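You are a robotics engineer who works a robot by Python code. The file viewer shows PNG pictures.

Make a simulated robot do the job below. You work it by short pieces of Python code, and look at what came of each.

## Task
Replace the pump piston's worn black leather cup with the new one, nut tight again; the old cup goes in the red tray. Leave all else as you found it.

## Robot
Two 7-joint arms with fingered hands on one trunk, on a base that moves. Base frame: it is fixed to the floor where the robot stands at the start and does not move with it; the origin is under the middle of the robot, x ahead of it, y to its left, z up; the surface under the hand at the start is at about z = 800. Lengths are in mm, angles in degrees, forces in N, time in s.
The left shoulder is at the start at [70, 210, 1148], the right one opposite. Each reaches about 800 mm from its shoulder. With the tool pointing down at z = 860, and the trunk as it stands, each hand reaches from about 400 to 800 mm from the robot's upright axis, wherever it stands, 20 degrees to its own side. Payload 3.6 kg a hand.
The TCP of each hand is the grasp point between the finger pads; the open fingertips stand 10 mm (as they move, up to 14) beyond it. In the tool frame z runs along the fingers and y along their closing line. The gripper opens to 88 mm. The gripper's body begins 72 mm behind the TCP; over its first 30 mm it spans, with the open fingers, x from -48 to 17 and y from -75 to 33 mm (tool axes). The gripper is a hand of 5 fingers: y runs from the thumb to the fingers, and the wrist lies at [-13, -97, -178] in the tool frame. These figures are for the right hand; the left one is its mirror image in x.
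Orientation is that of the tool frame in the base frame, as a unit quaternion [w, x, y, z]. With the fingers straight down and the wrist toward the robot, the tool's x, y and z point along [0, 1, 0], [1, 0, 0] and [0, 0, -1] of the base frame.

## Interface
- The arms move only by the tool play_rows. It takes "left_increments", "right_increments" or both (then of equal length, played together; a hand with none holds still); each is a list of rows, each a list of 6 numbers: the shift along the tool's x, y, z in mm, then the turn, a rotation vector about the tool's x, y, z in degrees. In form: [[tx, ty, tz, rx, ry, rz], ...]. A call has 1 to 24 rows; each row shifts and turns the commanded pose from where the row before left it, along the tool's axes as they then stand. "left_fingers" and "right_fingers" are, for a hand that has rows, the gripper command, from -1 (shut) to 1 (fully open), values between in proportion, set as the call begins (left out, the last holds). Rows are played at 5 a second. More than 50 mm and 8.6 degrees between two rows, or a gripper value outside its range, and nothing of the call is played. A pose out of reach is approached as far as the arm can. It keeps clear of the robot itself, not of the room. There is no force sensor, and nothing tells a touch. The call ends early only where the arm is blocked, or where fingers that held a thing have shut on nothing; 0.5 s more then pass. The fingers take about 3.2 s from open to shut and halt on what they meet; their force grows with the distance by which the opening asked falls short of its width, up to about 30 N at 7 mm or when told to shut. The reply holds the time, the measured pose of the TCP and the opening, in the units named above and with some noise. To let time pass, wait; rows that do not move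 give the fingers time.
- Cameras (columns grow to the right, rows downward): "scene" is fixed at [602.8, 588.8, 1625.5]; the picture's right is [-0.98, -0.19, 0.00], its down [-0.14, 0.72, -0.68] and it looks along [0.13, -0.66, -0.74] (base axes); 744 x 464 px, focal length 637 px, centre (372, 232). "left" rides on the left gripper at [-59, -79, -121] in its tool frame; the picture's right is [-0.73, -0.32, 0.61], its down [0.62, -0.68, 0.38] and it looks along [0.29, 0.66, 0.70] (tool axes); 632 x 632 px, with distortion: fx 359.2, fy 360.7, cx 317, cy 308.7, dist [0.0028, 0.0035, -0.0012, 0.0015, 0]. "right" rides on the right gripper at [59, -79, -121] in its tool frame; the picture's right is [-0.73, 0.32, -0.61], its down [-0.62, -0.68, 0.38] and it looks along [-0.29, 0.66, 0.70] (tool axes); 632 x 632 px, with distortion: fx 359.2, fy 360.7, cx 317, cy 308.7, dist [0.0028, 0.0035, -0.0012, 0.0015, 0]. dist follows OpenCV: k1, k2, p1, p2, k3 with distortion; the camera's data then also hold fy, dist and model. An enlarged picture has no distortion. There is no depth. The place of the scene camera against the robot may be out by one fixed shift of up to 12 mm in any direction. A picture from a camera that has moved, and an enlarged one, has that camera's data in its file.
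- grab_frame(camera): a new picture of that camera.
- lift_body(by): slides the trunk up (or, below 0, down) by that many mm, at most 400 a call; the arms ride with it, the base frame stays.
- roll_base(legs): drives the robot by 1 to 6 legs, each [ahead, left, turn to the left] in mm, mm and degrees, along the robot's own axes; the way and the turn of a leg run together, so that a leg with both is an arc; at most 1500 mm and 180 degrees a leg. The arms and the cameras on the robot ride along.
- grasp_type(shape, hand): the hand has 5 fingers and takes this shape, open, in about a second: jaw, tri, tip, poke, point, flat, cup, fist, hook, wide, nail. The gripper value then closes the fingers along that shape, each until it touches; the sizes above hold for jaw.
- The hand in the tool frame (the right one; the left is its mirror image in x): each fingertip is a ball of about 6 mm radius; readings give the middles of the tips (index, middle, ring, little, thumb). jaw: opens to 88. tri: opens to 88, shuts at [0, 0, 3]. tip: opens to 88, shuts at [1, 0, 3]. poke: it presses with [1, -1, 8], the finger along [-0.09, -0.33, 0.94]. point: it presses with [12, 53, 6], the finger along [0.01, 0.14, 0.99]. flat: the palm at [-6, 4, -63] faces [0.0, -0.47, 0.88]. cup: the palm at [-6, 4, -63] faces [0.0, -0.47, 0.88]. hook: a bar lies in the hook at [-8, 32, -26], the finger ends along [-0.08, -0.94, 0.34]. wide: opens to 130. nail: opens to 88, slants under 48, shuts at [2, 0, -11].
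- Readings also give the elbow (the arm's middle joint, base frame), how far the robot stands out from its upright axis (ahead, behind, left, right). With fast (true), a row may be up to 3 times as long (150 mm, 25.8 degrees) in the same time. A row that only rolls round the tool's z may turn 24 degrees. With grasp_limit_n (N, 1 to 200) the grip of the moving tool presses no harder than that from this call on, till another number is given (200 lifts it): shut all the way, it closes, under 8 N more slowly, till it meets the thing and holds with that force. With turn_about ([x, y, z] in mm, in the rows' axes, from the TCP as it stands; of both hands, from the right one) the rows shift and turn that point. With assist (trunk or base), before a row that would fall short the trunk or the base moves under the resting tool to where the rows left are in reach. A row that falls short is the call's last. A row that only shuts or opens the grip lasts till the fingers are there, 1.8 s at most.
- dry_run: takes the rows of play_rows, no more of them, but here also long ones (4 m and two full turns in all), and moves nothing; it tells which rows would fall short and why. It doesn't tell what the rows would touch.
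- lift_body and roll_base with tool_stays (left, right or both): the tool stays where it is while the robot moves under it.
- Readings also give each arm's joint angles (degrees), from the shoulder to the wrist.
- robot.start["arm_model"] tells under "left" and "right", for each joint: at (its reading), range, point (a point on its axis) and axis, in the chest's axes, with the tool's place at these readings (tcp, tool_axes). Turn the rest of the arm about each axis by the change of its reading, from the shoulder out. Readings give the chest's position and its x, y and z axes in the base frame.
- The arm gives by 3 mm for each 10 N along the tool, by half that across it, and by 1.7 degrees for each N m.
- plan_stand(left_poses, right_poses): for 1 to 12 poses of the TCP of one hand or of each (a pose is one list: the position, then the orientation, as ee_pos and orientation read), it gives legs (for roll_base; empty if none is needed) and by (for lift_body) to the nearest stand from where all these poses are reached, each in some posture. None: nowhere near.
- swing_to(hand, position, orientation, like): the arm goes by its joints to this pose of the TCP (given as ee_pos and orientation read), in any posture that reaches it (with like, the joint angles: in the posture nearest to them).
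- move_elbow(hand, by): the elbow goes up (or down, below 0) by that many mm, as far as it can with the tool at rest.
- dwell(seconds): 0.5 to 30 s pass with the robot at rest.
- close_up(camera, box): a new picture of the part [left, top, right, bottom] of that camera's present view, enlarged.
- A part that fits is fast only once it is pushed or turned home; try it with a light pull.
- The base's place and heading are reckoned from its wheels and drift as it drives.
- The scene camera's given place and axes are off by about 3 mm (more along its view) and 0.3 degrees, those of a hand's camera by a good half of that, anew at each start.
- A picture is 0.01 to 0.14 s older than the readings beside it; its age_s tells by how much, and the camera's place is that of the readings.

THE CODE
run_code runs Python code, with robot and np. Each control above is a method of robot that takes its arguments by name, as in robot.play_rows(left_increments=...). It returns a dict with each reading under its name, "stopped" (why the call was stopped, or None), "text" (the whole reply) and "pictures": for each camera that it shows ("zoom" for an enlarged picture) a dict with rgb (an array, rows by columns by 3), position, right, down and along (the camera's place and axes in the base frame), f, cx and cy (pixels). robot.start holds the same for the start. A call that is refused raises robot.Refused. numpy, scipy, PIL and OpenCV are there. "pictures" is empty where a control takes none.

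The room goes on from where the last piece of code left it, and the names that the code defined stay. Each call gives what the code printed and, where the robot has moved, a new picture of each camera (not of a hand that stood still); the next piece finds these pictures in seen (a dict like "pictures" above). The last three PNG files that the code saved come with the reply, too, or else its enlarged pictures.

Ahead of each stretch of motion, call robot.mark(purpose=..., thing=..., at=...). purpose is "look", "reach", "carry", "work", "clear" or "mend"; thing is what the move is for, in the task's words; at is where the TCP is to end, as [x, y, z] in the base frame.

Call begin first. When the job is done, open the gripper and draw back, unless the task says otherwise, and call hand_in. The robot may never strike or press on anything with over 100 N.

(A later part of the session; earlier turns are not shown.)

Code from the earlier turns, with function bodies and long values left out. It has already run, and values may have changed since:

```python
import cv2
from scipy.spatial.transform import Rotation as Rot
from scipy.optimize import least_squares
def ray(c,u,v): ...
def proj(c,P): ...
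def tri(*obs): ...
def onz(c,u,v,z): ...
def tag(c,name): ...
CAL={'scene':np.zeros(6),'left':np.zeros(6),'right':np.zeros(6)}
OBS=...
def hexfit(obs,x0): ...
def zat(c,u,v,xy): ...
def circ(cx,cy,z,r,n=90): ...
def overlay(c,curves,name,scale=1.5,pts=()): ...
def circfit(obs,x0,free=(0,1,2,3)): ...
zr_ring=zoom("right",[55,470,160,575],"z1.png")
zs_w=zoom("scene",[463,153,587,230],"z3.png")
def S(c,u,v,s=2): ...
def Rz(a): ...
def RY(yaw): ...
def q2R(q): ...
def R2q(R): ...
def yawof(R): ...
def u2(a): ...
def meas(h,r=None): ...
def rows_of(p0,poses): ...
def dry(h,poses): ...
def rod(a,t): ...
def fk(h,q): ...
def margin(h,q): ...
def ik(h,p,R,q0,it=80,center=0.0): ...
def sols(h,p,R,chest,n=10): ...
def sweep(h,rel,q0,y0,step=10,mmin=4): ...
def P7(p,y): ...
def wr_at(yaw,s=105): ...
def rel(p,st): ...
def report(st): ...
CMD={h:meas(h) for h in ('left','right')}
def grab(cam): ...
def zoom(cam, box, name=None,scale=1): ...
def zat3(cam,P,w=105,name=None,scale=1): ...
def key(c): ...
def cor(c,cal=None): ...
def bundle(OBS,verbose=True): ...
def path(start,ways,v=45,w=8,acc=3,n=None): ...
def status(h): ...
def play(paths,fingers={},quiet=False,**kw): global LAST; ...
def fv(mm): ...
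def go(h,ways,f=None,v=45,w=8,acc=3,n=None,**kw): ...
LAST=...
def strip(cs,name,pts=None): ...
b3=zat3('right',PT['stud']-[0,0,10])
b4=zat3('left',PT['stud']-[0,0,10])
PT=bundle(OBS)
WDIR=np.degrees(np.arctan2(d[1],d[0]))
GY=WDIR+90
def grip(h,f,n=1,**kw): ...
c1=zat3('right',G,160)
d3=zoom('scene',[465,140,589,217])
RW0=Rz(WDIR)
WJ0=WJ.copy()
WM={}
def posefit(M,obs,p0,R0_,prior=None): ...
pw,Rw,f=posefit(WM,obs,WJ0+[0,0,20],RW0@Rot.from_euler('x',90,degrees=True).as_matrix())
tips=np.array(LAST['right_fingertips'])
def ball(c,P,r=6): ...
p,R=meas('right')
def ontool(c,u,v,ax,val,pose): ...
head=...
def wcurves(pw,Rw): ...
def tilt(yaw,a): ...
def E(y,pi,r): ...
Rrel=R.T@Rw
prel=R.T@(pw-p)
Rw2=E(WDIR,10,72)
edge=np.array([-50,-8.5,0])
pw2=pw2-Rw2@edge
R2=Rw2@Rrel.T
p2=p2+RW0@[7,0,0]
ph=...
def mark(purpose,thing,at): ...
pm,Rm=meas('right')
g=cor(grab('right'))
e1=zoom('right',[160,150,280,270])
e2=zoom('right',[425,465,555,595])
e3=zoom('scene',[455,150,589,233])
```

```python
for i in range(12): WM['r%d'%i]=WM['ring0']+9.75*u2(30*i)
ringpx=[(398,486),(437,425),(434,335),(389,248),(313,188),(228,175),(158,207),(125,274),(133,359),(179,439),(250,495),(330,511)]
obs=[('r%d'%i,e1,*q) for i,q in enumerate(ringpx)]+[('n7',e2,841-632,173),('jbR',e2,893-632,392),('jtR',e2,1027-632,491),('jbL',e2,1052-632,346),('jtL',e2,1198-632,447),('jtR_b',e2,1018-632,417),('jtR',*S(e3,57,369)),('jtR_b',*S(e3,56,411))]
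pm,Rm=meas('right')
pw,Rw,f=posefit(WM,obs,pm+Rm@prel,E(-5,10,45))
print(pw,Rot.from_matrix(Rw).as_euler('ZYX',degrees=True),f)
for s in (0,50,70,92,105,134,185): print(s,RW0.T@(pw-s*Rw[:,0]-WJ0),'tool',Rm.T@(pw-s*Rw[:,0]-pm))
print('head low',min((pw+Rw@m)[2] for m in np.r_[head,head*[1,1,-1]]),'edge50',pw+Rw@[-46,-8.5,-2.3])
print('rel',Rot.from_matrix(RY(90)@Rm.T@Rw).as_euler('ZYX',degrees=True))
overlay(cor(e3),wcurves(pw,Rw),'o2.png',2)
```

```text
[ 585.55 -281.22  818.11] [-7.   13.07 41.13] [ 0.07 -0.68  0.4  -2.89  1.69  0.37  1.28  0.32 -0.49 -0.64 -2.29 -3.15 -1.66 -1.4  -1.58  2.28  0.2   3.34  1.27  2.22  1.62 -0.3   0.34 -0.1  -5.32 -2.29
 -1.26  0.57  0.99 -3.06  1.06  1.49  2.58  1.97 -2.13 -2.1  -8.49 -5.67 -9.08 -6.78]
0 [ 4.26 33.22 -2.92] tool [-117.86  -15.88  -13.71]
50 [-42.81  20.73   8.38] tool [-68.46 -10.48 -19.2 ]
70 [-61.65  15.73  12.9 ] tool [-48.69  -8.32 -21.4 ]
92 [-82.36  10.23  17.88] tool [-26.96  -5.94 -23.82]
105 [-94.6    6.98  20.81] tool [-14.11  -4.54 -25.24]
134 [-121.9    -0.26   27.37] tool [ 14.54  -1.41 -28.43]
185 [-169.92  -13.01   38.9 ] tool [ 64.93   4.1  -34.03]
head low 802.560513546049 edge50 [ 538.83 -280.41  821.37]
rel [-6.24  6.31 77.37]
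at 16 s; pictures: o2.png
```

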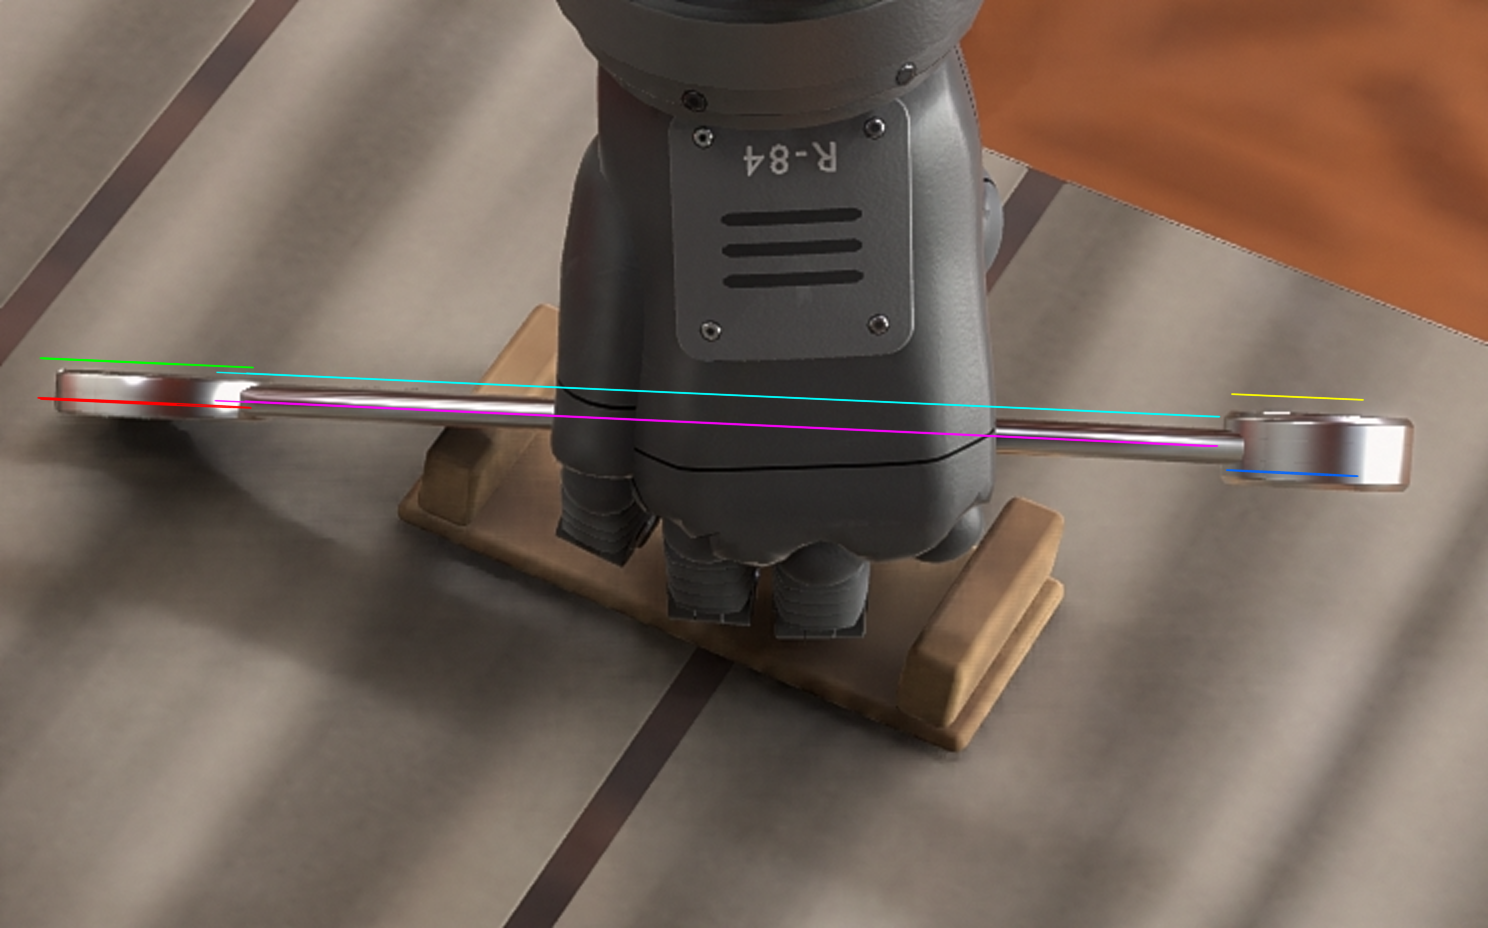

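```python
Rrel=Rm.T@Rw;prel=Rm.T@(pw-pm)
Rw2=E(WDIR-1,10,55)
edge=np.array([-46,-8.5,-2.3]);pw2=WJ0+RW0@[-41,0,0];pw2[2]=821.5;pw2=pw2-Rw2@edge
R2=Rw2@Rrel.T;p2=pw2-R2@prel
print(p2,RW0.T@(p2-WJ0),yawof(R2),R2[:,2])
tips=np.array(LAST['right_fingertips'])
off=pm-CMD['right'][0]
ph=path(CMD['right'],[(p2-off*.5,R2)],v=8,w=4,acc=2)
for q,Q in ph:
    q=q+off*.75
    W=lambda m:q+Q@(prel+Rrel@np.array(m,float))
    e=RW0.T@(W(edge)-WJ0)
    print('edge50',e[:2],round(e[2]+WJ0[2],1),'head low',round(min(W(m)[2] for m in np.r_[head,head*[1,1,-1]]),1),'tips z',(tips@Q.T+q)[:,2],'x',((tips@Q.T+q-WJ0)@RW0)[:,0])
t=dry('right',ph);print(t[:100])
if t.startswith('every') and min((tips@R2.T+p2)[:,2])>811:
    mark('mend','wrench',p2)
    play({'right':ph});print(LAST['right_fingertips'])
    pm,Rm=meas('right')
    g=cor(grab('right'));overlay(g,wcurves(pm+Rm@prel,Rm@Rrel),'o1.png',2)
    e3=zoom('scene',[460,150,584,227]);overlay(cor(e3),wcurves(pm+Rm@prel,Rm@Rrel),'o2.png',2)
```

```text
[ 462.53 -271.04  816.51] [-113.7    -3.14   -4.53] 77.90412508563962 [-0.19 -0.33 -0.92]
edge50 [-38.81  14.74] 821.0 head low 802.0 tips z [819.98 817.43 816.21 821.52 820.24] x [-113.11 -100.44  -88.56  -78.04 -107.33]
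edge50 [-38.78  12.76] 821.0 head low 802.1 tips z [819.17 816.87 815.88 821.57 819.65] x [-114.36 -101.34  -89.15  -78.08 -108.28]
edge50 [-38.9   10.72] 821.1 head low 802.3 tips z [818.36 816.32 815.56 821.62 819.06] x [-115.59 -102.24  -89.75  -78.2  -109.22]
edge50 [-39.18   8.61] 821.2 head low 802.5 tips z [817.55 815.77 815.25 821.69 818.48] x [-116.8  -103.15  -90.39  -78.39 -110.16]
edge50 [-39.62   6.44] 821.4 head low 802.8 tips z [816.74 815.23 814.95 821.76 817.89] x [-117.99 -104.06  -91.05  -78.67 -111.1 ]
edge50 [-40.24   4.22] 821.5 head low 803.1 tips z [815.93 814.69 814.66 821.84 817.31] x [-119.17 -104.98  -91.75  -79.03 -112.04]
edge50 [-41.03   1.96] 821.7 head low 803.5 tips z [815.12 814.16 814.37 821.92 816.72] x [-120.32 -105.91  -92.49  -79.48 -112.97]
edge50 [-41.49   0.82] 821.8 head low 803.7 tips z [814.72 813.89 814.24 821.96 816.43] x [-120.89 -106.37  -92.87  -79.74 -113.44]
every row is in reach
right fingertips at the last pose, as now bent (base frame): [[455.0, -270.0, 
right t 18.7 pos [ 461.6 -270.6  816.1] yaw 77.76 err [-1.24  2.32  0.14] [-0.13  0.12 -0.18] w 0.1 q [-42. 102.   9. 125.  94. -48. -40.] stop None
[[5.7, -2.9, 2.5], [-10.4, -0.6, 2.1], [-21.8, -3.2, -1.9], [-35.8, 2.2, -11.3], [-0.6, 3.0, -1.6]]
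at 19 s; pictures: scene, right, o1.png, o2.png
```

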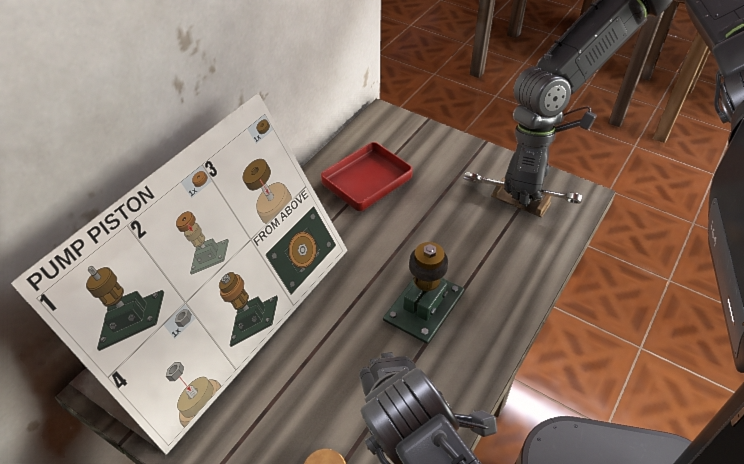

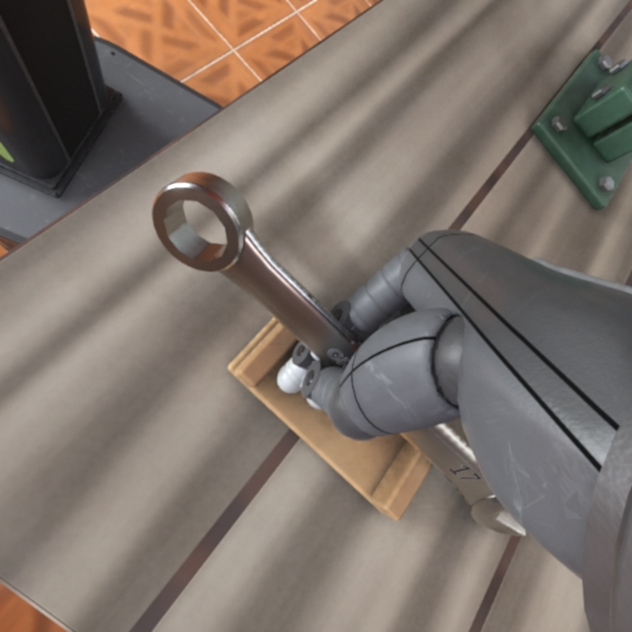

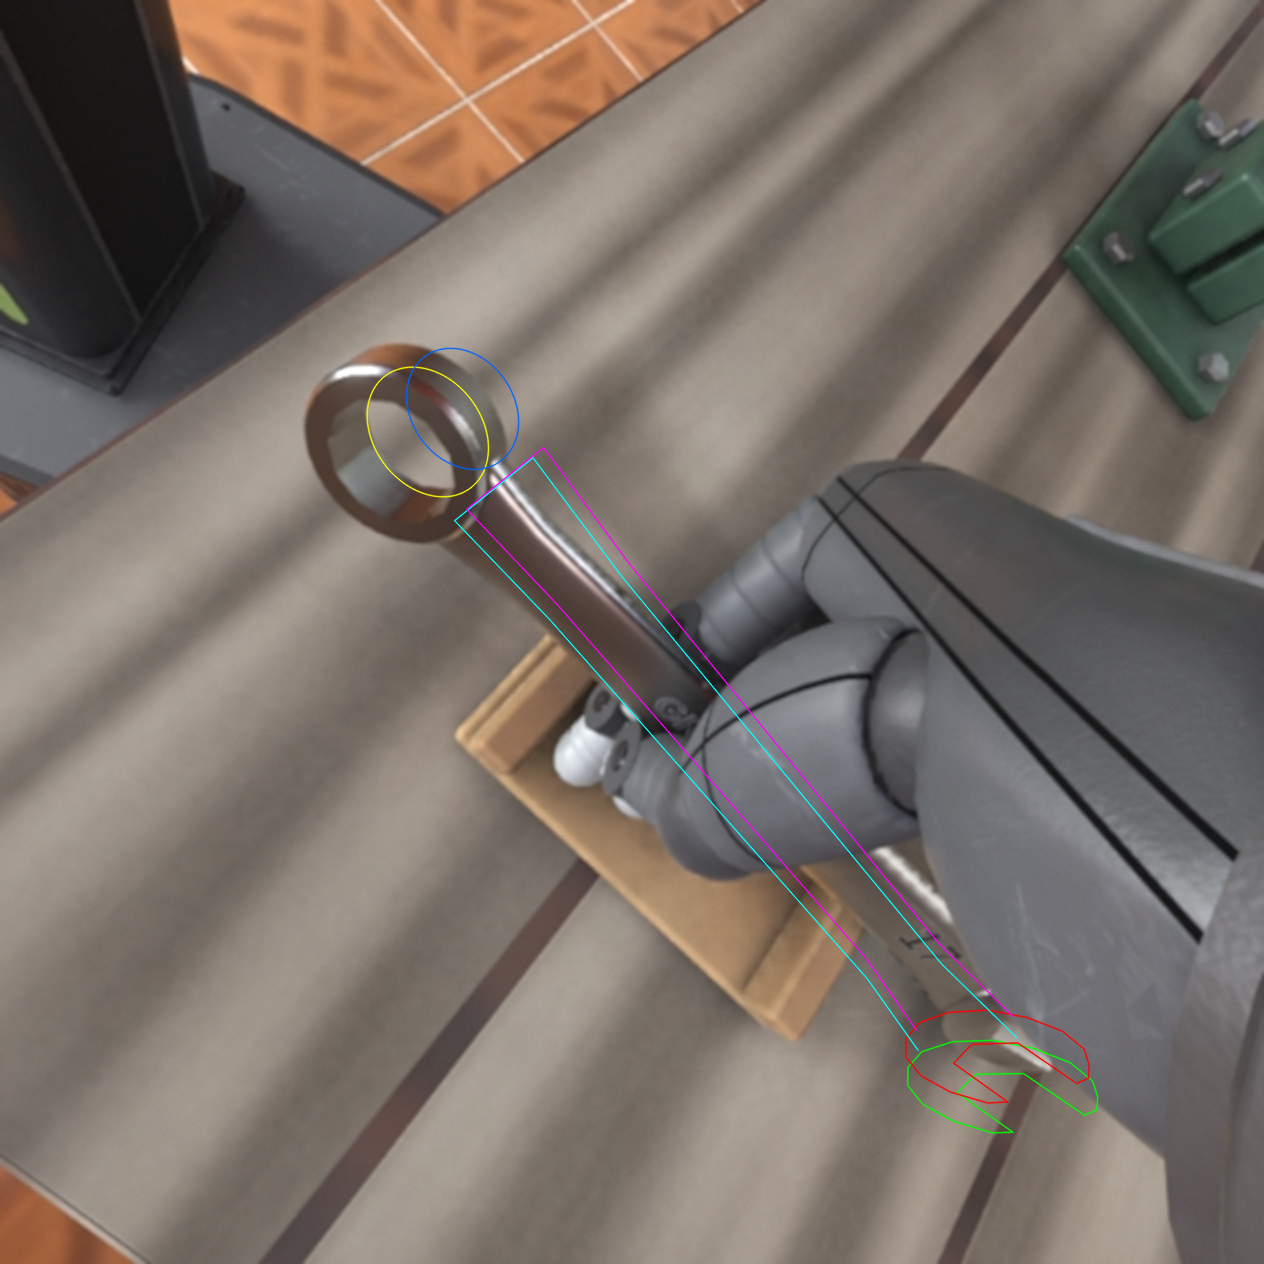

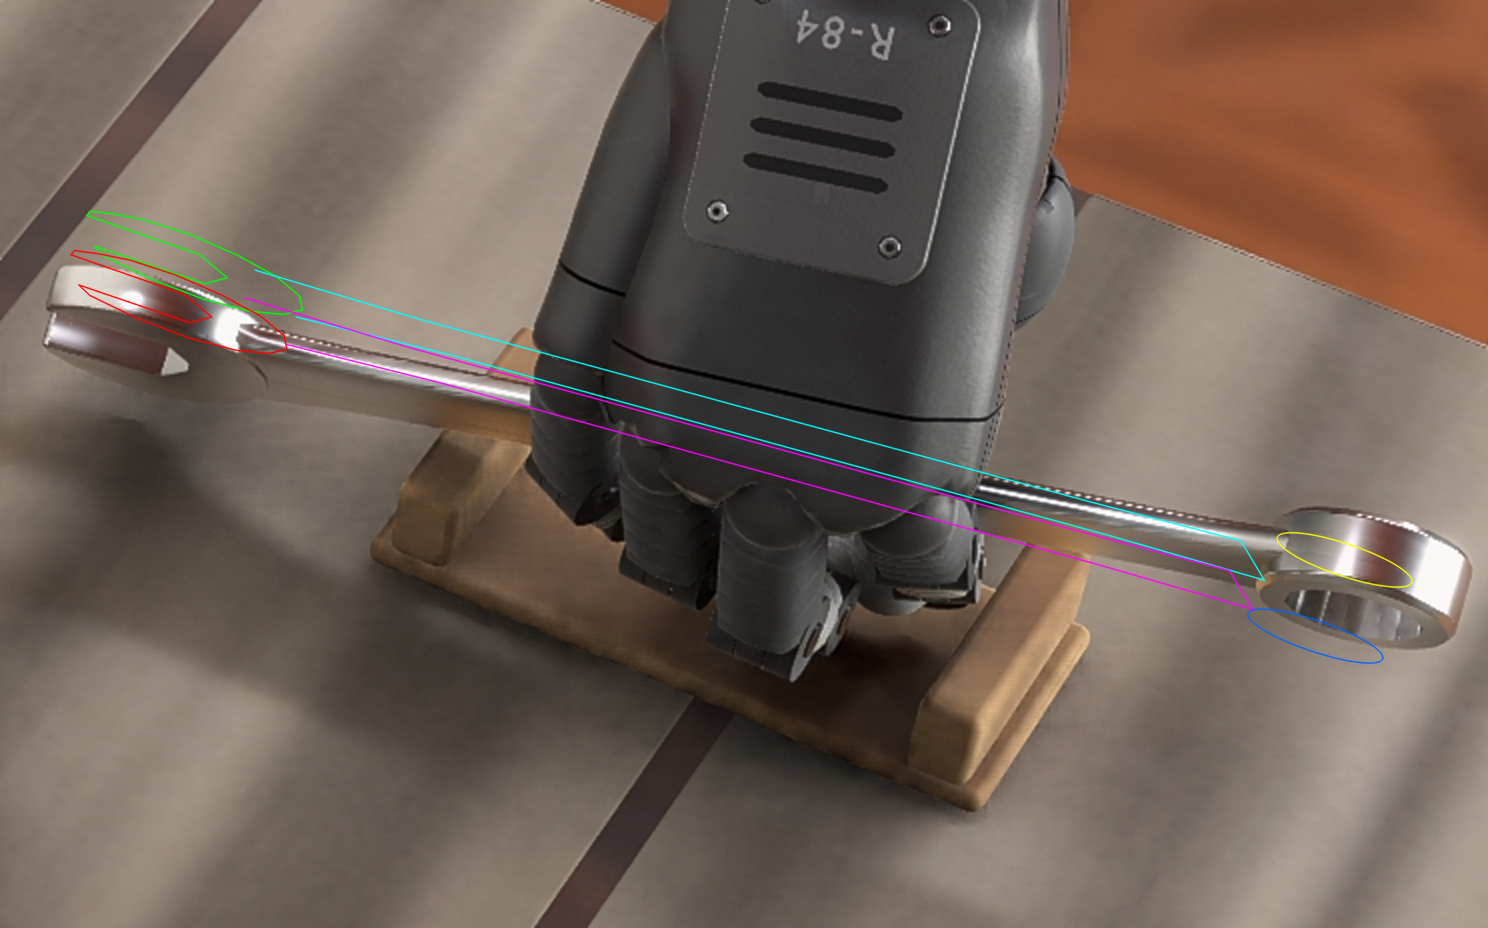

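```python
c,C=CMD['right']
pa=c+RW0@[2,-7,0];Ra=Rz(-4)@C
pb=WJ0+RW0@[-107,-5,-2]
mark('mend','wrench',pb)
go('right',[(pa,Ra)],v=4,w=3,acc=1)
ph=[(pa,Ra)]*2+path(CMD['right'],[(pb,RY(GY))],v=5,w=3,acc=2)
play({'right':ph},{'right':fv(34)});print(LAST['right_fingertips'])
e3=zoom('scene',[460,150,584,227]);overlay(cor(e3),wcurves(WJ0,RW0),'o2.png',2)
```

```text
right t 19.7 pos [ 461.3 -279.8  816.3] yaw 73.94 err [-0.79  0.36  0.34] [ 0.22 -0.14  0.06] w 0.1 q [-37.  97.   5. 125.  93. -52. -39.] stop None
right t 23.6 pos [ 468.1 -274.   819.9] yaw 68.1 err [0.04 1.26 0.87] [ 0.09 -0.13 -0.04] w 32.4 q [-43.  62.  27. 123.  94. -64. -59.] stop None
[[5.0, 22.7, 2.5], [-10.1, 22.9, 3.9], [-22.9, 23.6, 0.3], [-35.5, 25.6, -10.1], [-0.7, -22.8, 3.2]]
at 24 s; pictures: scene, right, o2.png
```

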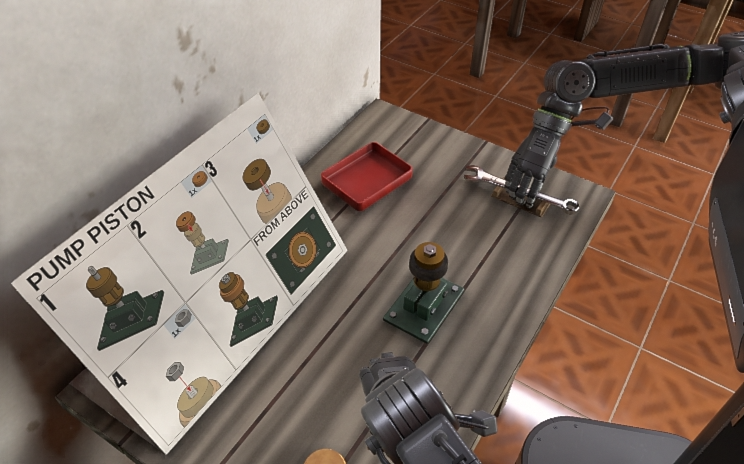

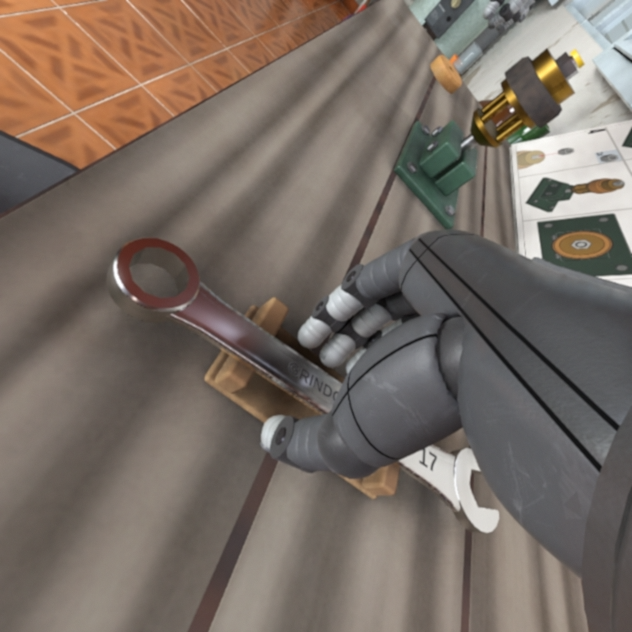

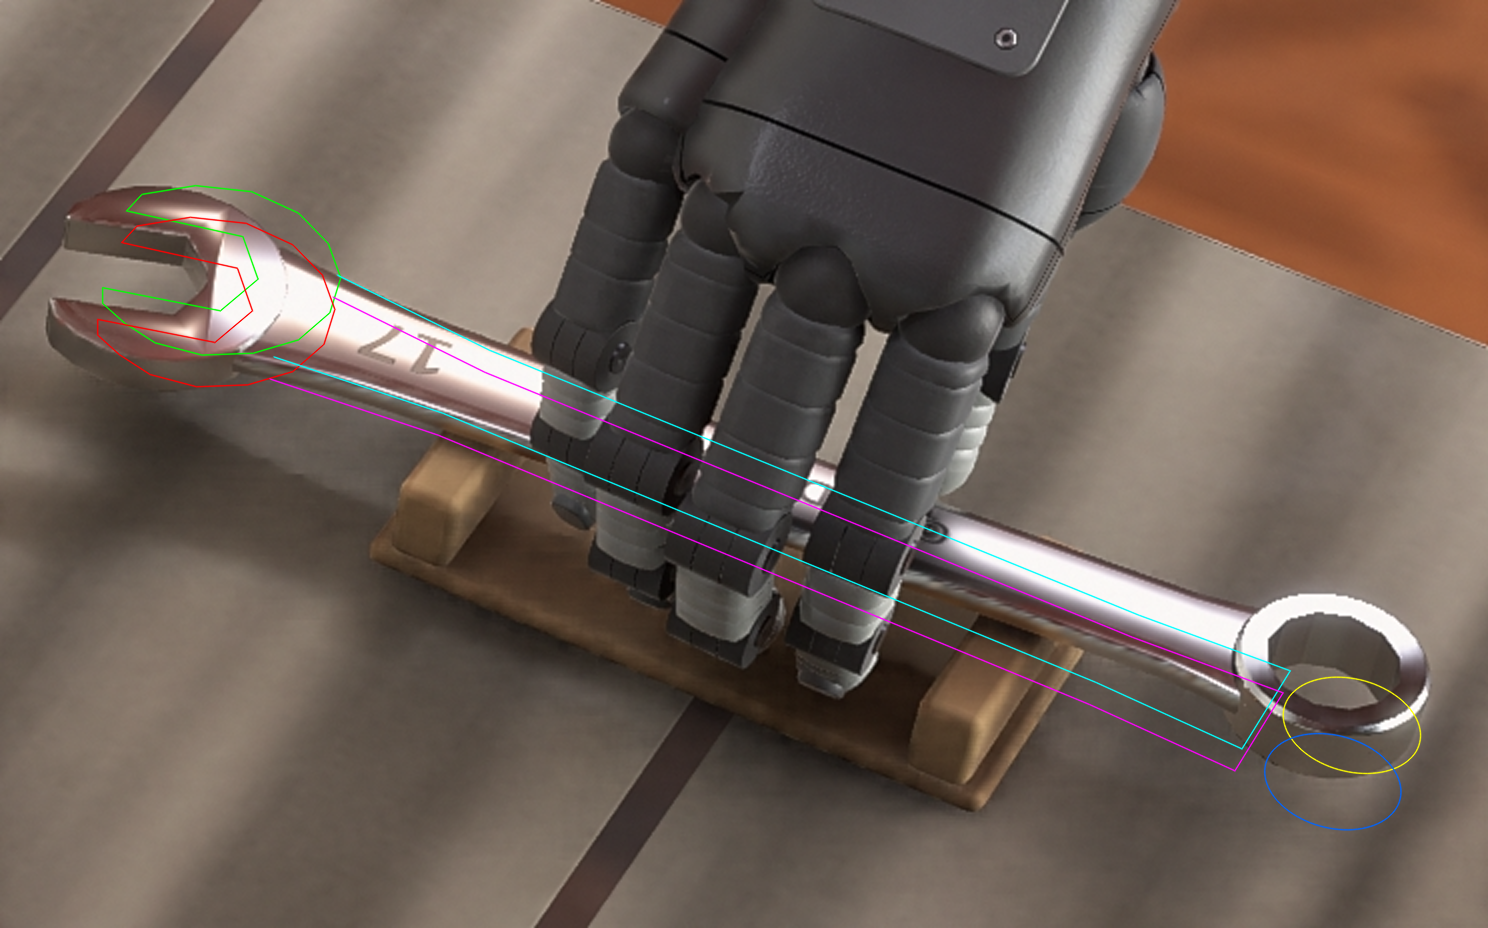

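```python
f1=zoom('right',[95,215,215,335]);f2=zoom('right',[400,425,520,545]);f3=zoom('right',[240,305,400,465]);f4=zat3('right',PT['stud']-[0,0,10]);f5=zat3('right',PT['sC'],120)
pm,Rm=meas('right');tips=np.array(LAST['right_fingertips'])
strip([f1,f2],'z1.png');cc=cor(f3);overlay(cc,[ball(cc,pm+Rm@t) for t in tips],'z2.png',1.5);strip([f4,f5],'z3.png',[PT[k] for k in ('stud','sC','sTL','sBL','sBR')])
```

```text
at 24 s; pictures: z1.png, z2.png, z3.png
```

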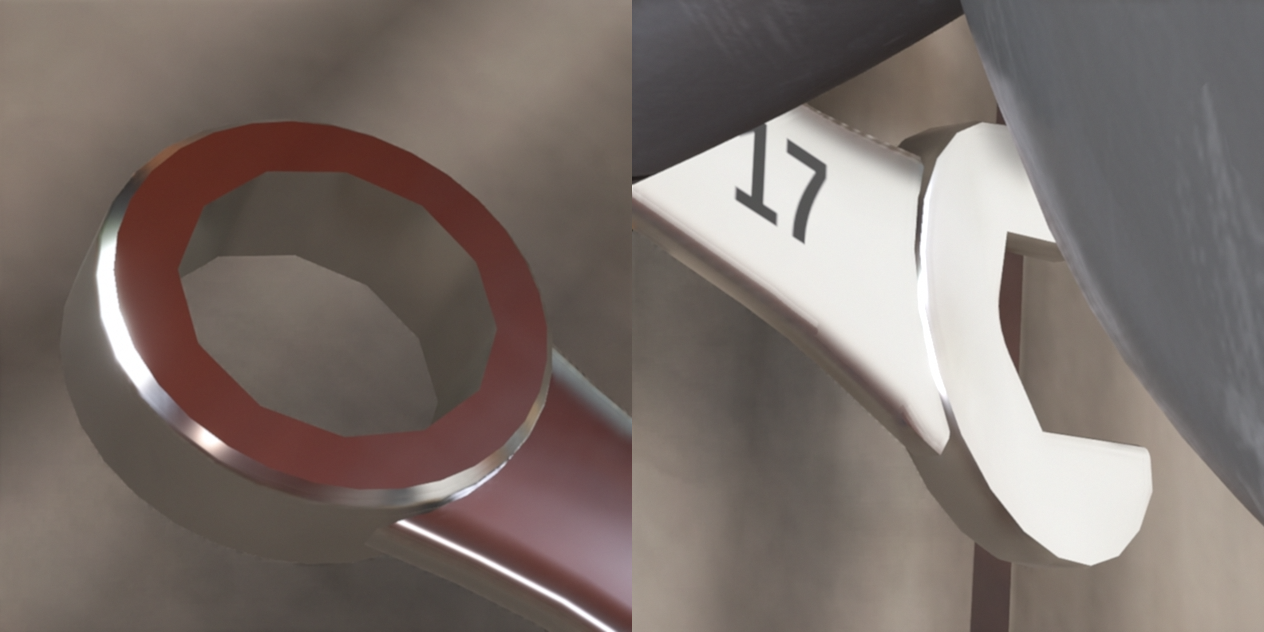

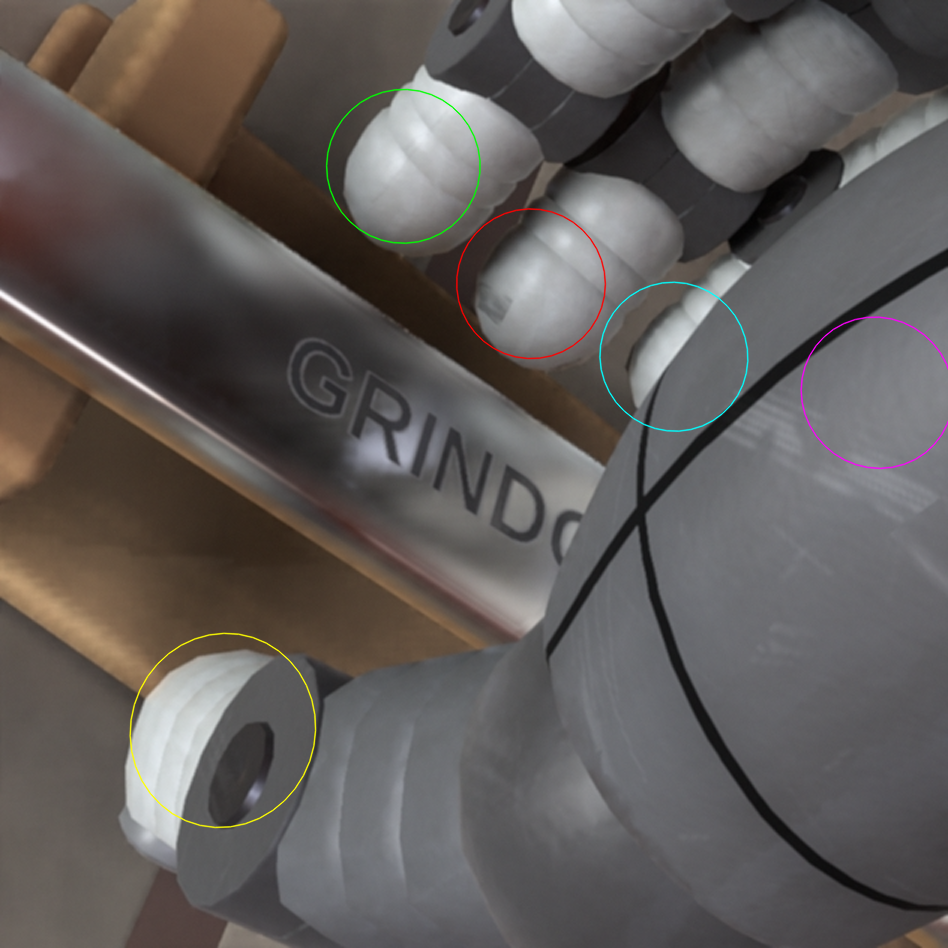

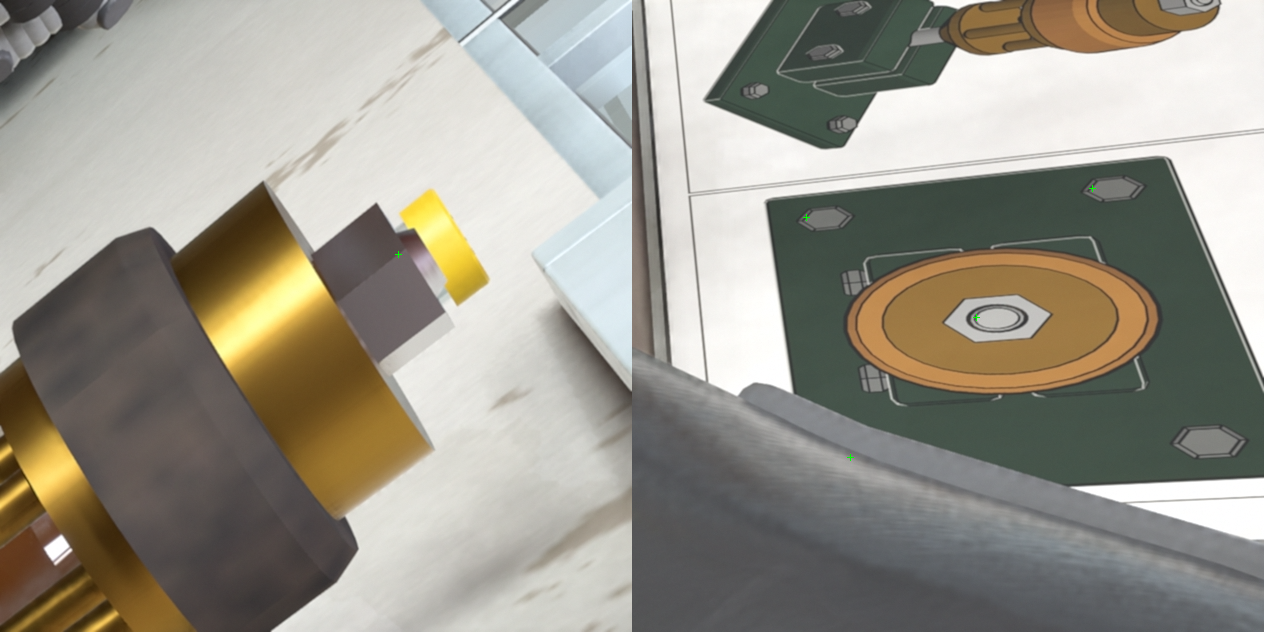

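```python
f6=zat3('left',PT['stud']-[0,0,10]);f7=zat3('left',(PT['bNR']+PT['bFL'])/2,140);f8=zat3('left',PT['sC'],130);f9=zat3('right',(PT['bNR']+PT['bFL'])/2,120)
KP=lambda:[PT[k] for k in ('stud','sC','sTL','sBL','sBR','sTR','bNR','bNL','bFL','bFR','new')]
strip([f6,f7,f8],'z1.png',KP());f10=zat3('right',PT['new']);strip([f9,f10,f5],'z2.png',KP())
print(f6['position'],b4['position'],f6['along'],b4['along'])
A=cv2.cvtColor(robot.start['pictures']['right']['rgb'],cv2.COLOR_RGB2GRAY).astype(np.float32);B=cv2.cvtColor(grab('right')['rgb'],cv2.COLOR_RGB2GRAY).astype(np.float32)
for sl in [(slice(240,310),slice(415,520)),(slice(380,520),slice(540,632))]:
    print(cv2.phaseCorrelate(cv2.Laplacian(cv2.GaussianBlur(A[sl],(0,0),1),-1),cv2.Laplacian(cv2.GaussianBlur(B[sl],(0,0),1),-1)))
for c in (f4,f5,f1,b3): print(c['f'],c['cx'],c['cy'],c['position'],c['age_s'])
print(Rm.T@(f4['position']-pm),Rm.T@f4['along'],LAST['chest position'],LAST['chest axes'])
```

```text
[ 548.4  280.3 1021.2] [ 548.6  280.  1020.8] [ 0.48 -0.53 -0.7 ] [ 0.48 -0.53 -0.7 ]
((0.33773616609419577, -0.4013891169961781), 0.6105205816496547)
((-0.12739016171784812, 0.2772981308908129), 0.4677140963850198)
2182.3 -1117.5 1741.9 [ 383.8 -326.5  942.1] 0.053
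1904.7 -1026.8 654.8 [ 383.8 -326.5  942.1] 0.053
1887.9 1168.4 491.5 [ 383.8 -326.5  942.1] 0.053
2173.8 -720.9 1430.9 [ 383.2 -325.1  998.3] 0.05
[  58.44  -79.87 -122.48] [-0.29  0.66  0.7 ] [160.4, 54.3, 1146.9] [[1.0, 0.0023, -0.0017], [-0.0023, 1.0, 0.0004], [0.0017, -0.0004, 1.0]]
at 24 s; pictures: z1.png, z2.png
```

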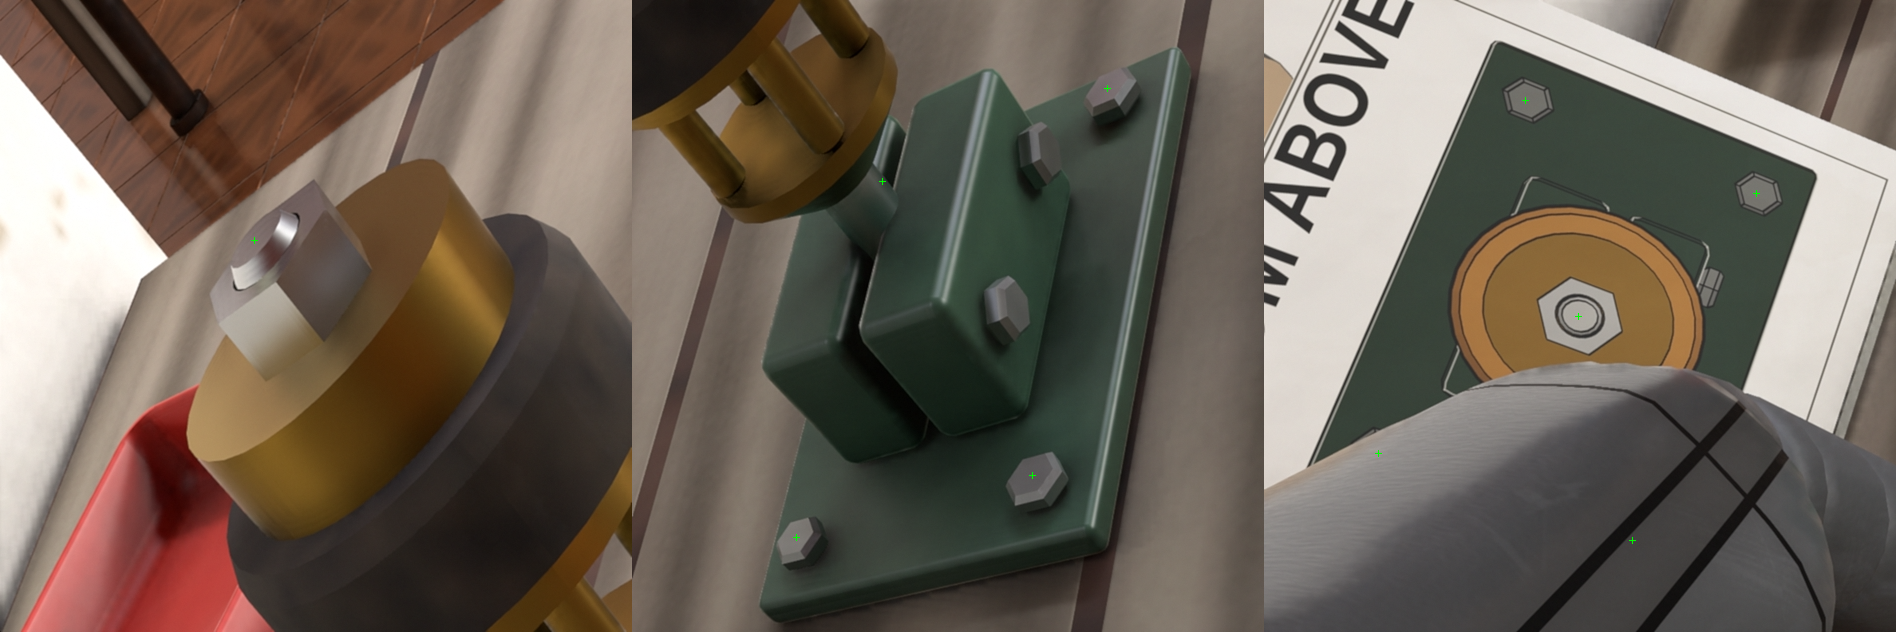

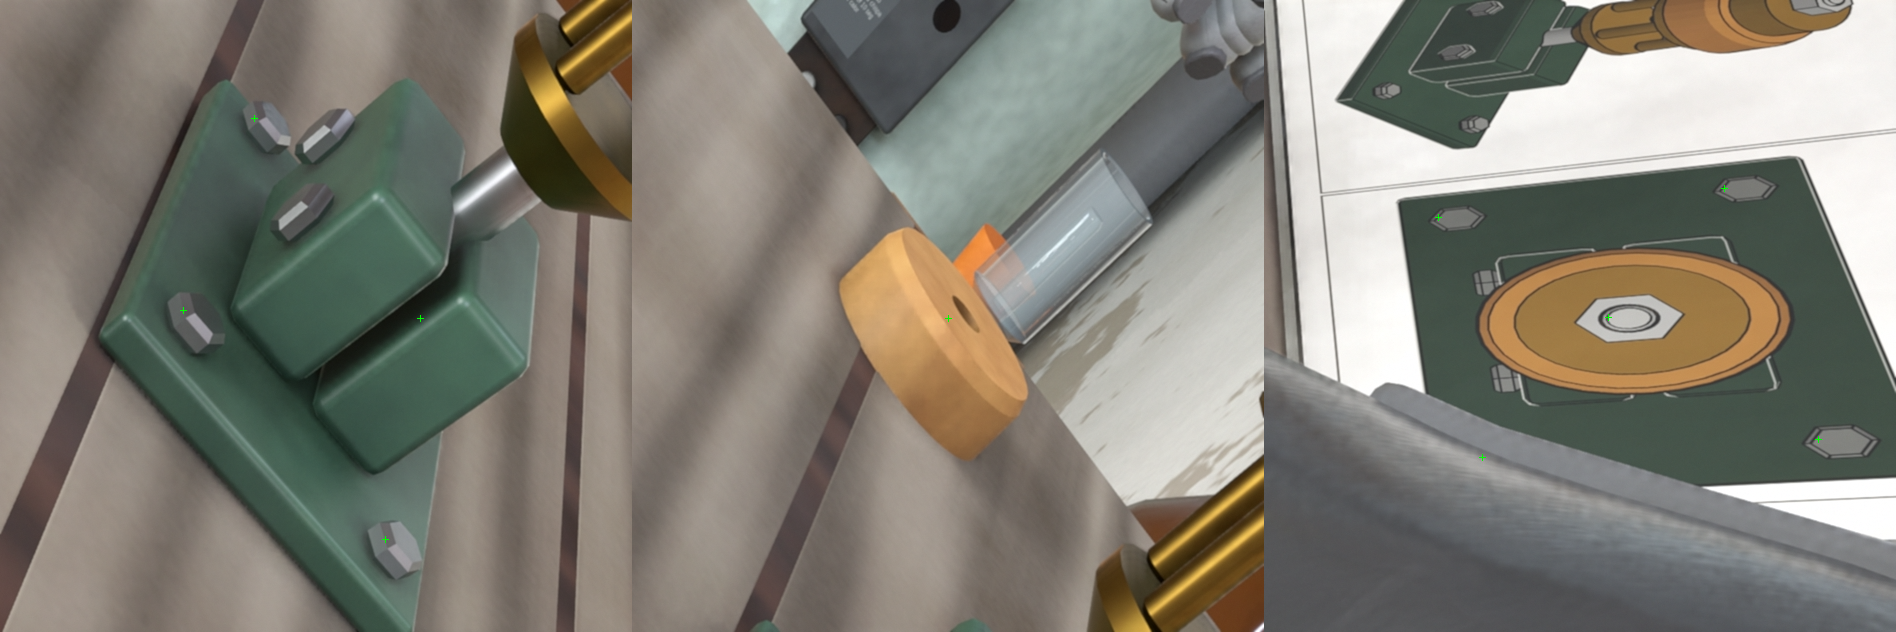

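```python
def Rof(c):
    R=np.stack([c['right'],c['down'],c['along']],1);U,_,Vt=np.linalg.svd(R);return U@Vt
MOUNT={}
for h,s in (('right',1),('left',-1)):
    c=robot.start['pictures'][h];MOUNT[h]=(np.array([59.*s,-79,-121]),meas(h,robot.start)[1].T@Rof(c))
print(np.round(MOUNT['right'][1]*1000),np.round(MOUNT['left'][1]*1000),np.round(Rm.T@Rof(f4)*1000))
def tcp_of(c):
    m,M=MOUNT[c['name']];R=Rof(c)@M.T;return np.array(c['position'])-R@m,R
def locate(obs,sig=(1.5,1.5,1.5,.4,.4,.4)):
    k=key(obs[0][1])
    def res(x):
        cal=dict(CAL);cal[k]=x
        return np.concatenate([x/np.array(sig)]+[(proj(cor(c,cal),PT[n] if isinstance(n,str) else n)[0]-[u,v])/1.5 for n,c,u,v in obs])
    s=least_squares(res,np.zeros(6));CAL[k]=s.x;print('station',s.x,'res',s.fun[6:]*1.5)
    return tcp_of(cor(obs[0][1]))
o=[('stud',f4,425,262),('sC',f5,997-632,318),('sTL',f5,1114-632,188),('sBL',f5,826-632,218),('sTR',f5,1210-632,441),('bNR',f9,200,315),('bNL',f9,271,122),('bFR',f9,400,545),('new',f10,966-632,314)]
pt,Rt=locate(o)
print('TCP vis',pt,np.degrees(Rot.from_matrix(Rt@CMD['right'][1].T).as_rotvec()),'from cam data',tcp_of(f4)[0],'reading',pm,'cmd',CMD['right'][0])
for c in (b3,c1,e1): print(tcp_of(c)[0])
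ringpx=[(481,392),(497,329),(476,262),(422,205),(346,172),(267,171),(204,207),(177,271),(196,344),(258,406),(344,436),(425,431)]
obs=[('r%d'%i,f1,*q) for i,q in enumerate(ringpx)]+[('n7',f2,828-632,165),('jbR',f2,1043-632,432),('jtR',f2,1147-632,448),('jbL',f2,1007-632,232)]
obs2=[('jtR',*S(e3,68,219)),('jtL',*S(e3,53,298)),('jbL',*S(e3,171,316)),('jbR',*S(e3,190,235)),('ring0',*S(e3,1333,661))]
for ob in (obs,obs+obs2):
    pw,Rw,f=posefit(WM,ob,WJ0,RW0)
    print(pw,Rot.from_matrix(Rw).as_euler('ZYX',degrees=True),f)
    print('s105 tool',Rt.T@(pw-105*Rw[:,0]-pt),pw-105*Rw[:,0])
```

```text
[[-726. -623. -291.]
 [ 322. -683.  656.]
 [-607.  383.  697.]] [[-726.  623.  291.]
 [-321. -681.  658.]
 [ 608.  384.  695.]] [[-726. -624. -290.]
 [ 322. -681.  658.]
 [-608.  384.  695.]]
station [-2.72  1.14  0.35 -0.26  0.36 -0.02] res [-1.18 -3.4  -0.62  0.49  0.39  0.13 -0.22 -0.48 -2.03  1.63  0.21  2.5   0.19 -0.38  2.39 -0.    1.05  0.71]
TCP vis [ 467.56 -272.12  819.4 ] [-0.15  0.11  0.09] from cam data [ 468.32 -274.63  821.57] reading [ 468.1 -274.   819.9] cmd [ 468.06 -275.26  819.03]
[ 467.64 -273.58  877.56]
[ 470.16 -273.16  822.51]
[ 466.6  -282.8   823.04]
[ 576.96 -307.79  822.48] [-16.81   0.23  -1.33] [-2.13 -2.7  -0.31 -1.2  -0.37 -0.77 -0.65 -0.21 -0.24 -0.26 -0.8   0.52 -0.44 -0.11  0.44 -0.35  2.2   1.05  2.51  1.03  0.39  1.79 -0.76 -0.79 -3.49  8.11
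 -0.17 -2.11  0.74 -1.82  2.77 -2.1 ]
s105 tool [-10.21  -1.65  -3.51] [ 476.44 -277.43  822.91]
[ 576.97 -307.74  822.42] [-16.89   0.1   -1.2 ] [-2.64 -2.99 -0.73 -1.26 -0.6  -0.59 -0.64  0.21  0.05  0.32 -0.27  1.15  0.24  0.4   1.09 -0.1   2.63  0.96  2.58  0.65  0.13  1.3  -1.24 -1.24 -4.65  7.22
 -1.13 -2.72  0.33 -2.1   2.3  -2.59  0.56 -2.45 -0.4  -2.74  1.45 -3.52 -0.73 -1.38  1.36 -3.16]
s105 tool [-10.19  -1.45  -3.21] [ 476.5  -277.24  822.61]
at 24 s; pictures: none, as the robot has not moved
```

```python
for n,c,u,v in o: OBS[n].append((c,u,v))
OBS['stud'].append((f6,256,241));OBS['sC'].append((f8,1580-1264,316));OBS['sTR'].append((f8,1528-1264,100));OBS['sBR'].append((f8,1758-1264,193));OBS['bNL'].append((f7,1034-632,476));OBS['bFL'].append((f7,797-632,538));OBS['bNR'].append((f7,1109-632,89))
OBS['w2ring']=[(f1,345,304),S(e3,1333,661)];OBS['w2jtR']=[(f2,1147-632,448),S(e3,68,219)];OBS['w2jbR']=[(f2,1043-632,432),S(e3,190,235)];OBS['w2jbL']=[(f2,1007-632,232),S(e3,171,316)]
def bundle(OBS,verbose=True,st=[1,1,1,.2,.2,.2]):
    names=list(OBS); cams=['scene','left','right','drift']
    cams+=sorted({key(c) for n in names for c,u,v in OBS[n] if c['name']!='scene'})
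    K=6*len(cams)
    x0=np.concatenate([CAL.get(c,np.zeros(6)) for c in cams]+[tri(*[(cor(c),u,v) for c,u,v in OBS[n]])[0] for n in names])
    sig={'scene':[7,7,7,.3,.3,.3],'left':[1.3,1.3,2,.16,.16,.16],'right':[1.3,1.3,2,.16,.16,.16],'drift':[5,5,.3,.05,.05,.5]}
    im={}
    for j,n in enumerate(names):
        for c,u,v in OBS[n]: im.setdefault(id(c),(c,[],[]));im[id(c)][1].append(j);im[id(c)][2].append((u,v))
    def res(x):
        cal={c:x[6*i:6*i+6] for i,c in enumerate(cams)}
        r=[cal[c]/np.array(sig.get(c,st)) for c in cams];X=x[K:].reshape(-1,3)
        for c,js,uv in im.values():
            cc=cor(c,cal);dist=np.linalg.norm(X[js]-cc['position'],axis=1)
            r.append(((proj(cc,X[js])-uv)/np.hypot(0.8,0.1*c['f']/dist)[:,None]).ravel())
        return np.concatenate(r)
    s=least_squares(res,x0,max_nfev=8)
    cov=np.linalg.inv(s.jac.T@s.jac); sd=np.sqrt(np.diag(cov))
    for i,c in enumerate(cams): 
        CAL[c]=s.x[6*i:6*i+6]
        if verbose: print(c if i<4 else (c[0],np.array(c[1:])),CAL[c],sd[6*i:6*i+6] if i<4 else '')
    PT={n:s.x[K+3*j:K+3+3*j] for j,n in enumerate(names)}
    if verbose:
        for j,n in enumerate(names): print(n,PT[n],sd[K+3*j:K+3+3*j],[round(float(np.linalg.norm(proj(cor(c),PT[n])[0]-[u,v])),1) for c,u,v in OBS[n]])
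    return PT
PT=bundle(OBS)
def cam_in_tool(c):
    "the picture's camera expressed in the tool frame"
    m,M=MOUNT[c['name']];d=CAL[c['name']];o=dict(c)
    o['position']=m+M@d[:3];o['right'],o['down'],o['along']=(M@Rot.from_rotvec(np.radians(d[3:])).as_matrix()).T
    return o
def tcp_vis(c):
    a=cor(c);b=cam_in_tool(c);R=Rof(a)@Rof(b).T;return a['position']-R@b['position'],R
pt,Rt=tcp_vis(f4);print(pt,CMD['right'][0])
pw,Rw,f=posefit(WM,obs+obs2,WJ0,RW0);print(pw,Rot.from_matrix(Rw).as_euler('ZYX',degrees=True),'s105 tool',Rt.T@(pw-105*Rw[:,0]-pt))
cc=cor(f3);overlay(cc,[ball(cc,pt+Rt@t) for t in tips],'z2.png',1.5)
cc=cor(e3);overlay(cc,[ball(cc,pt+Rt@t) for t in tips]+wcurves(pw,Rw),'z3.png',2)
```

```text
scene [ 8.05  2.13  4.32 -0.23 -0.05 -0.28] [2.27 2.03 2.14 0.11 0.13 0.12]
left [-1.37 -1.11 -0.07  0.17 -0.07  0.02] [0.9  0.91 1.14 0.11 0.1  0.1 ]
right [-0.02  0.19  3.51  0.01 -0.06 -0.08] [0.89 0.88 1.12 0.11 0.1  0.1 ]
drift [ 0.53  0.15 -0.02  0.03  0.    0.09] [0.98 1.04 0.29 0.05 0.05 0.13]
('left', array([ 388.6,  145.8, 1253.6])) [ 0.4   0.2   0.77  0.01  0.07 -0.14] 
('left', array([ 548.4,  280.3, 1021.2])) [-0.08 -0.23 -0.11 -0.1  -0.04  0.02] 
('left', array([ 548.5,  203.3, 1252.7])) [-0.    0.13  0.21 -0.03 -0.01 -0.03] 
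('left', array([ 548.6,  280. , 1020.8])) [ 0.03 -0.11 -0.12 -0.1  -0.02  0.01] 
('right', array([ 383.2, -325.1,  998.3])) [ 1.34 -0.21 -0.14 -0.01 -0.02  0.06] 
('right', array([ 383.8, -326.5,  942.1])) [-1.41  0.91 -0.56 -0.15  0.14  0.04] 
('right', array([ 394.6, -168.8, 1251.6])) [-0.22 -0.14 -0.92  0.12 -0.02  0.07] 
('right', array([ 554.3, -111.4, 1249.2])) [ 0.1  -0.5   0.96 -0.18 -0.1  -0.03] 
stud [625.52  -9.91 937.33] [0.73 0.74 1.22] [0.8, 0.8, 0.5, 0.2, 0.6, 1.2, 0.4]
bFR [633.2  -64.78 812.96] [0.75 0.77 1.3 ] [0.7, 1.0, 0.3, 1.3]
bNR [581.05 -43.34 812.88] [0.74 0.76 1.28] [0.7, 1.4, 0.6, 1.2, 0.5]
bNL [617.1   45.55 812.8 ] [0.76 0.77 1.29] [0.3, 0.5, 0.2, 0.4, 0.6]
bFL [669.27  24.59 812.97] [0.81 0.82 1.33] [0.6, 0.9, 0.4, 0.1]
sC [824.9  -35.7  860.81] [0.95 0.87 1.36] [0.2, 0.6, 0.4, 0.3, 0.5, 0.4, 0.2, 0.1]
sTL [856.33   4.19 885.52] [1.01 0.88 1.37] [0.4, 0.5, 0.6, 0.6, 0.3, 0.1]
sTR [819.85 -86.26 885.53] [0.94 0.86 1.35] [0.6, 0.4, 0.6, 0.6, 0.3, 0.6, 0.3]
sBR [793.48 -75.52 836.46] [0.93 0.86 1.37] [0.4, 0.4, 0.7, 0.2, 0.5, 0.2]
sBL [829.85  14.91 836.31] [0.99 0.89 1.38] [0.5, 0.6, 0.4, 0.4, 0.2, 0.5]
ring0 [ 398.23 -241.79  827.19] [0.84 0.88 1.37] [0.5, 0.6, 0.3]
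jtL [ 584.82 -303.11  824.14] [0.85 0.9  1.37] [1.0, 1.1, 0.8, 0.8]
jtR [ 582.39 -320.97  824.72] [0.87 0.92 1.38] [0.9, 1.3, 0.9, 0.2]
jbL [ 566.27 -301.26  824.26] [0.85 0.9  1.37] [0.4, 0.0, 1.0, 0.7]
jbR [ 564.02 -318.64  824.92] [0.87 0.92 1.38] [0.1, 1.3, 0.4, 1.1]
n7 [ 538.2  -296.37  823.87] [0.84 0.9  1.41] [1.4, 1.7, 1.5]
new [714.57 279.29 818.  ] [1.04 0.98 1.46] [0.5, 0.0, 0.2, 0.2]
w2ring [ 400.83 -254.1   827.43] [0.85 0.93 1.37] [0.4, 0.5]
w2jtR [ 591.15 -317.12  825.04] [0.9  0.94 1.38] [0.1, 0.2]
w2jbR [ 572.28 -316.46  825.52] [0.9  0.94 1.38] [0.0, 0.1]
w2jbL [ 573.64 -298.88  824.44] [0.88 0.92 1.37] [0.3, 0.5]
[ 466.89 -273.76  821.04] [ 468.06 -275.26  819.03]
[ 578.06 -307.69  821.7 ] [-16.77   0.08  -1.06] s105 tool [-11.22   0.58  -0.79]
at 24 s; pictures: z2.png, z3.png
```

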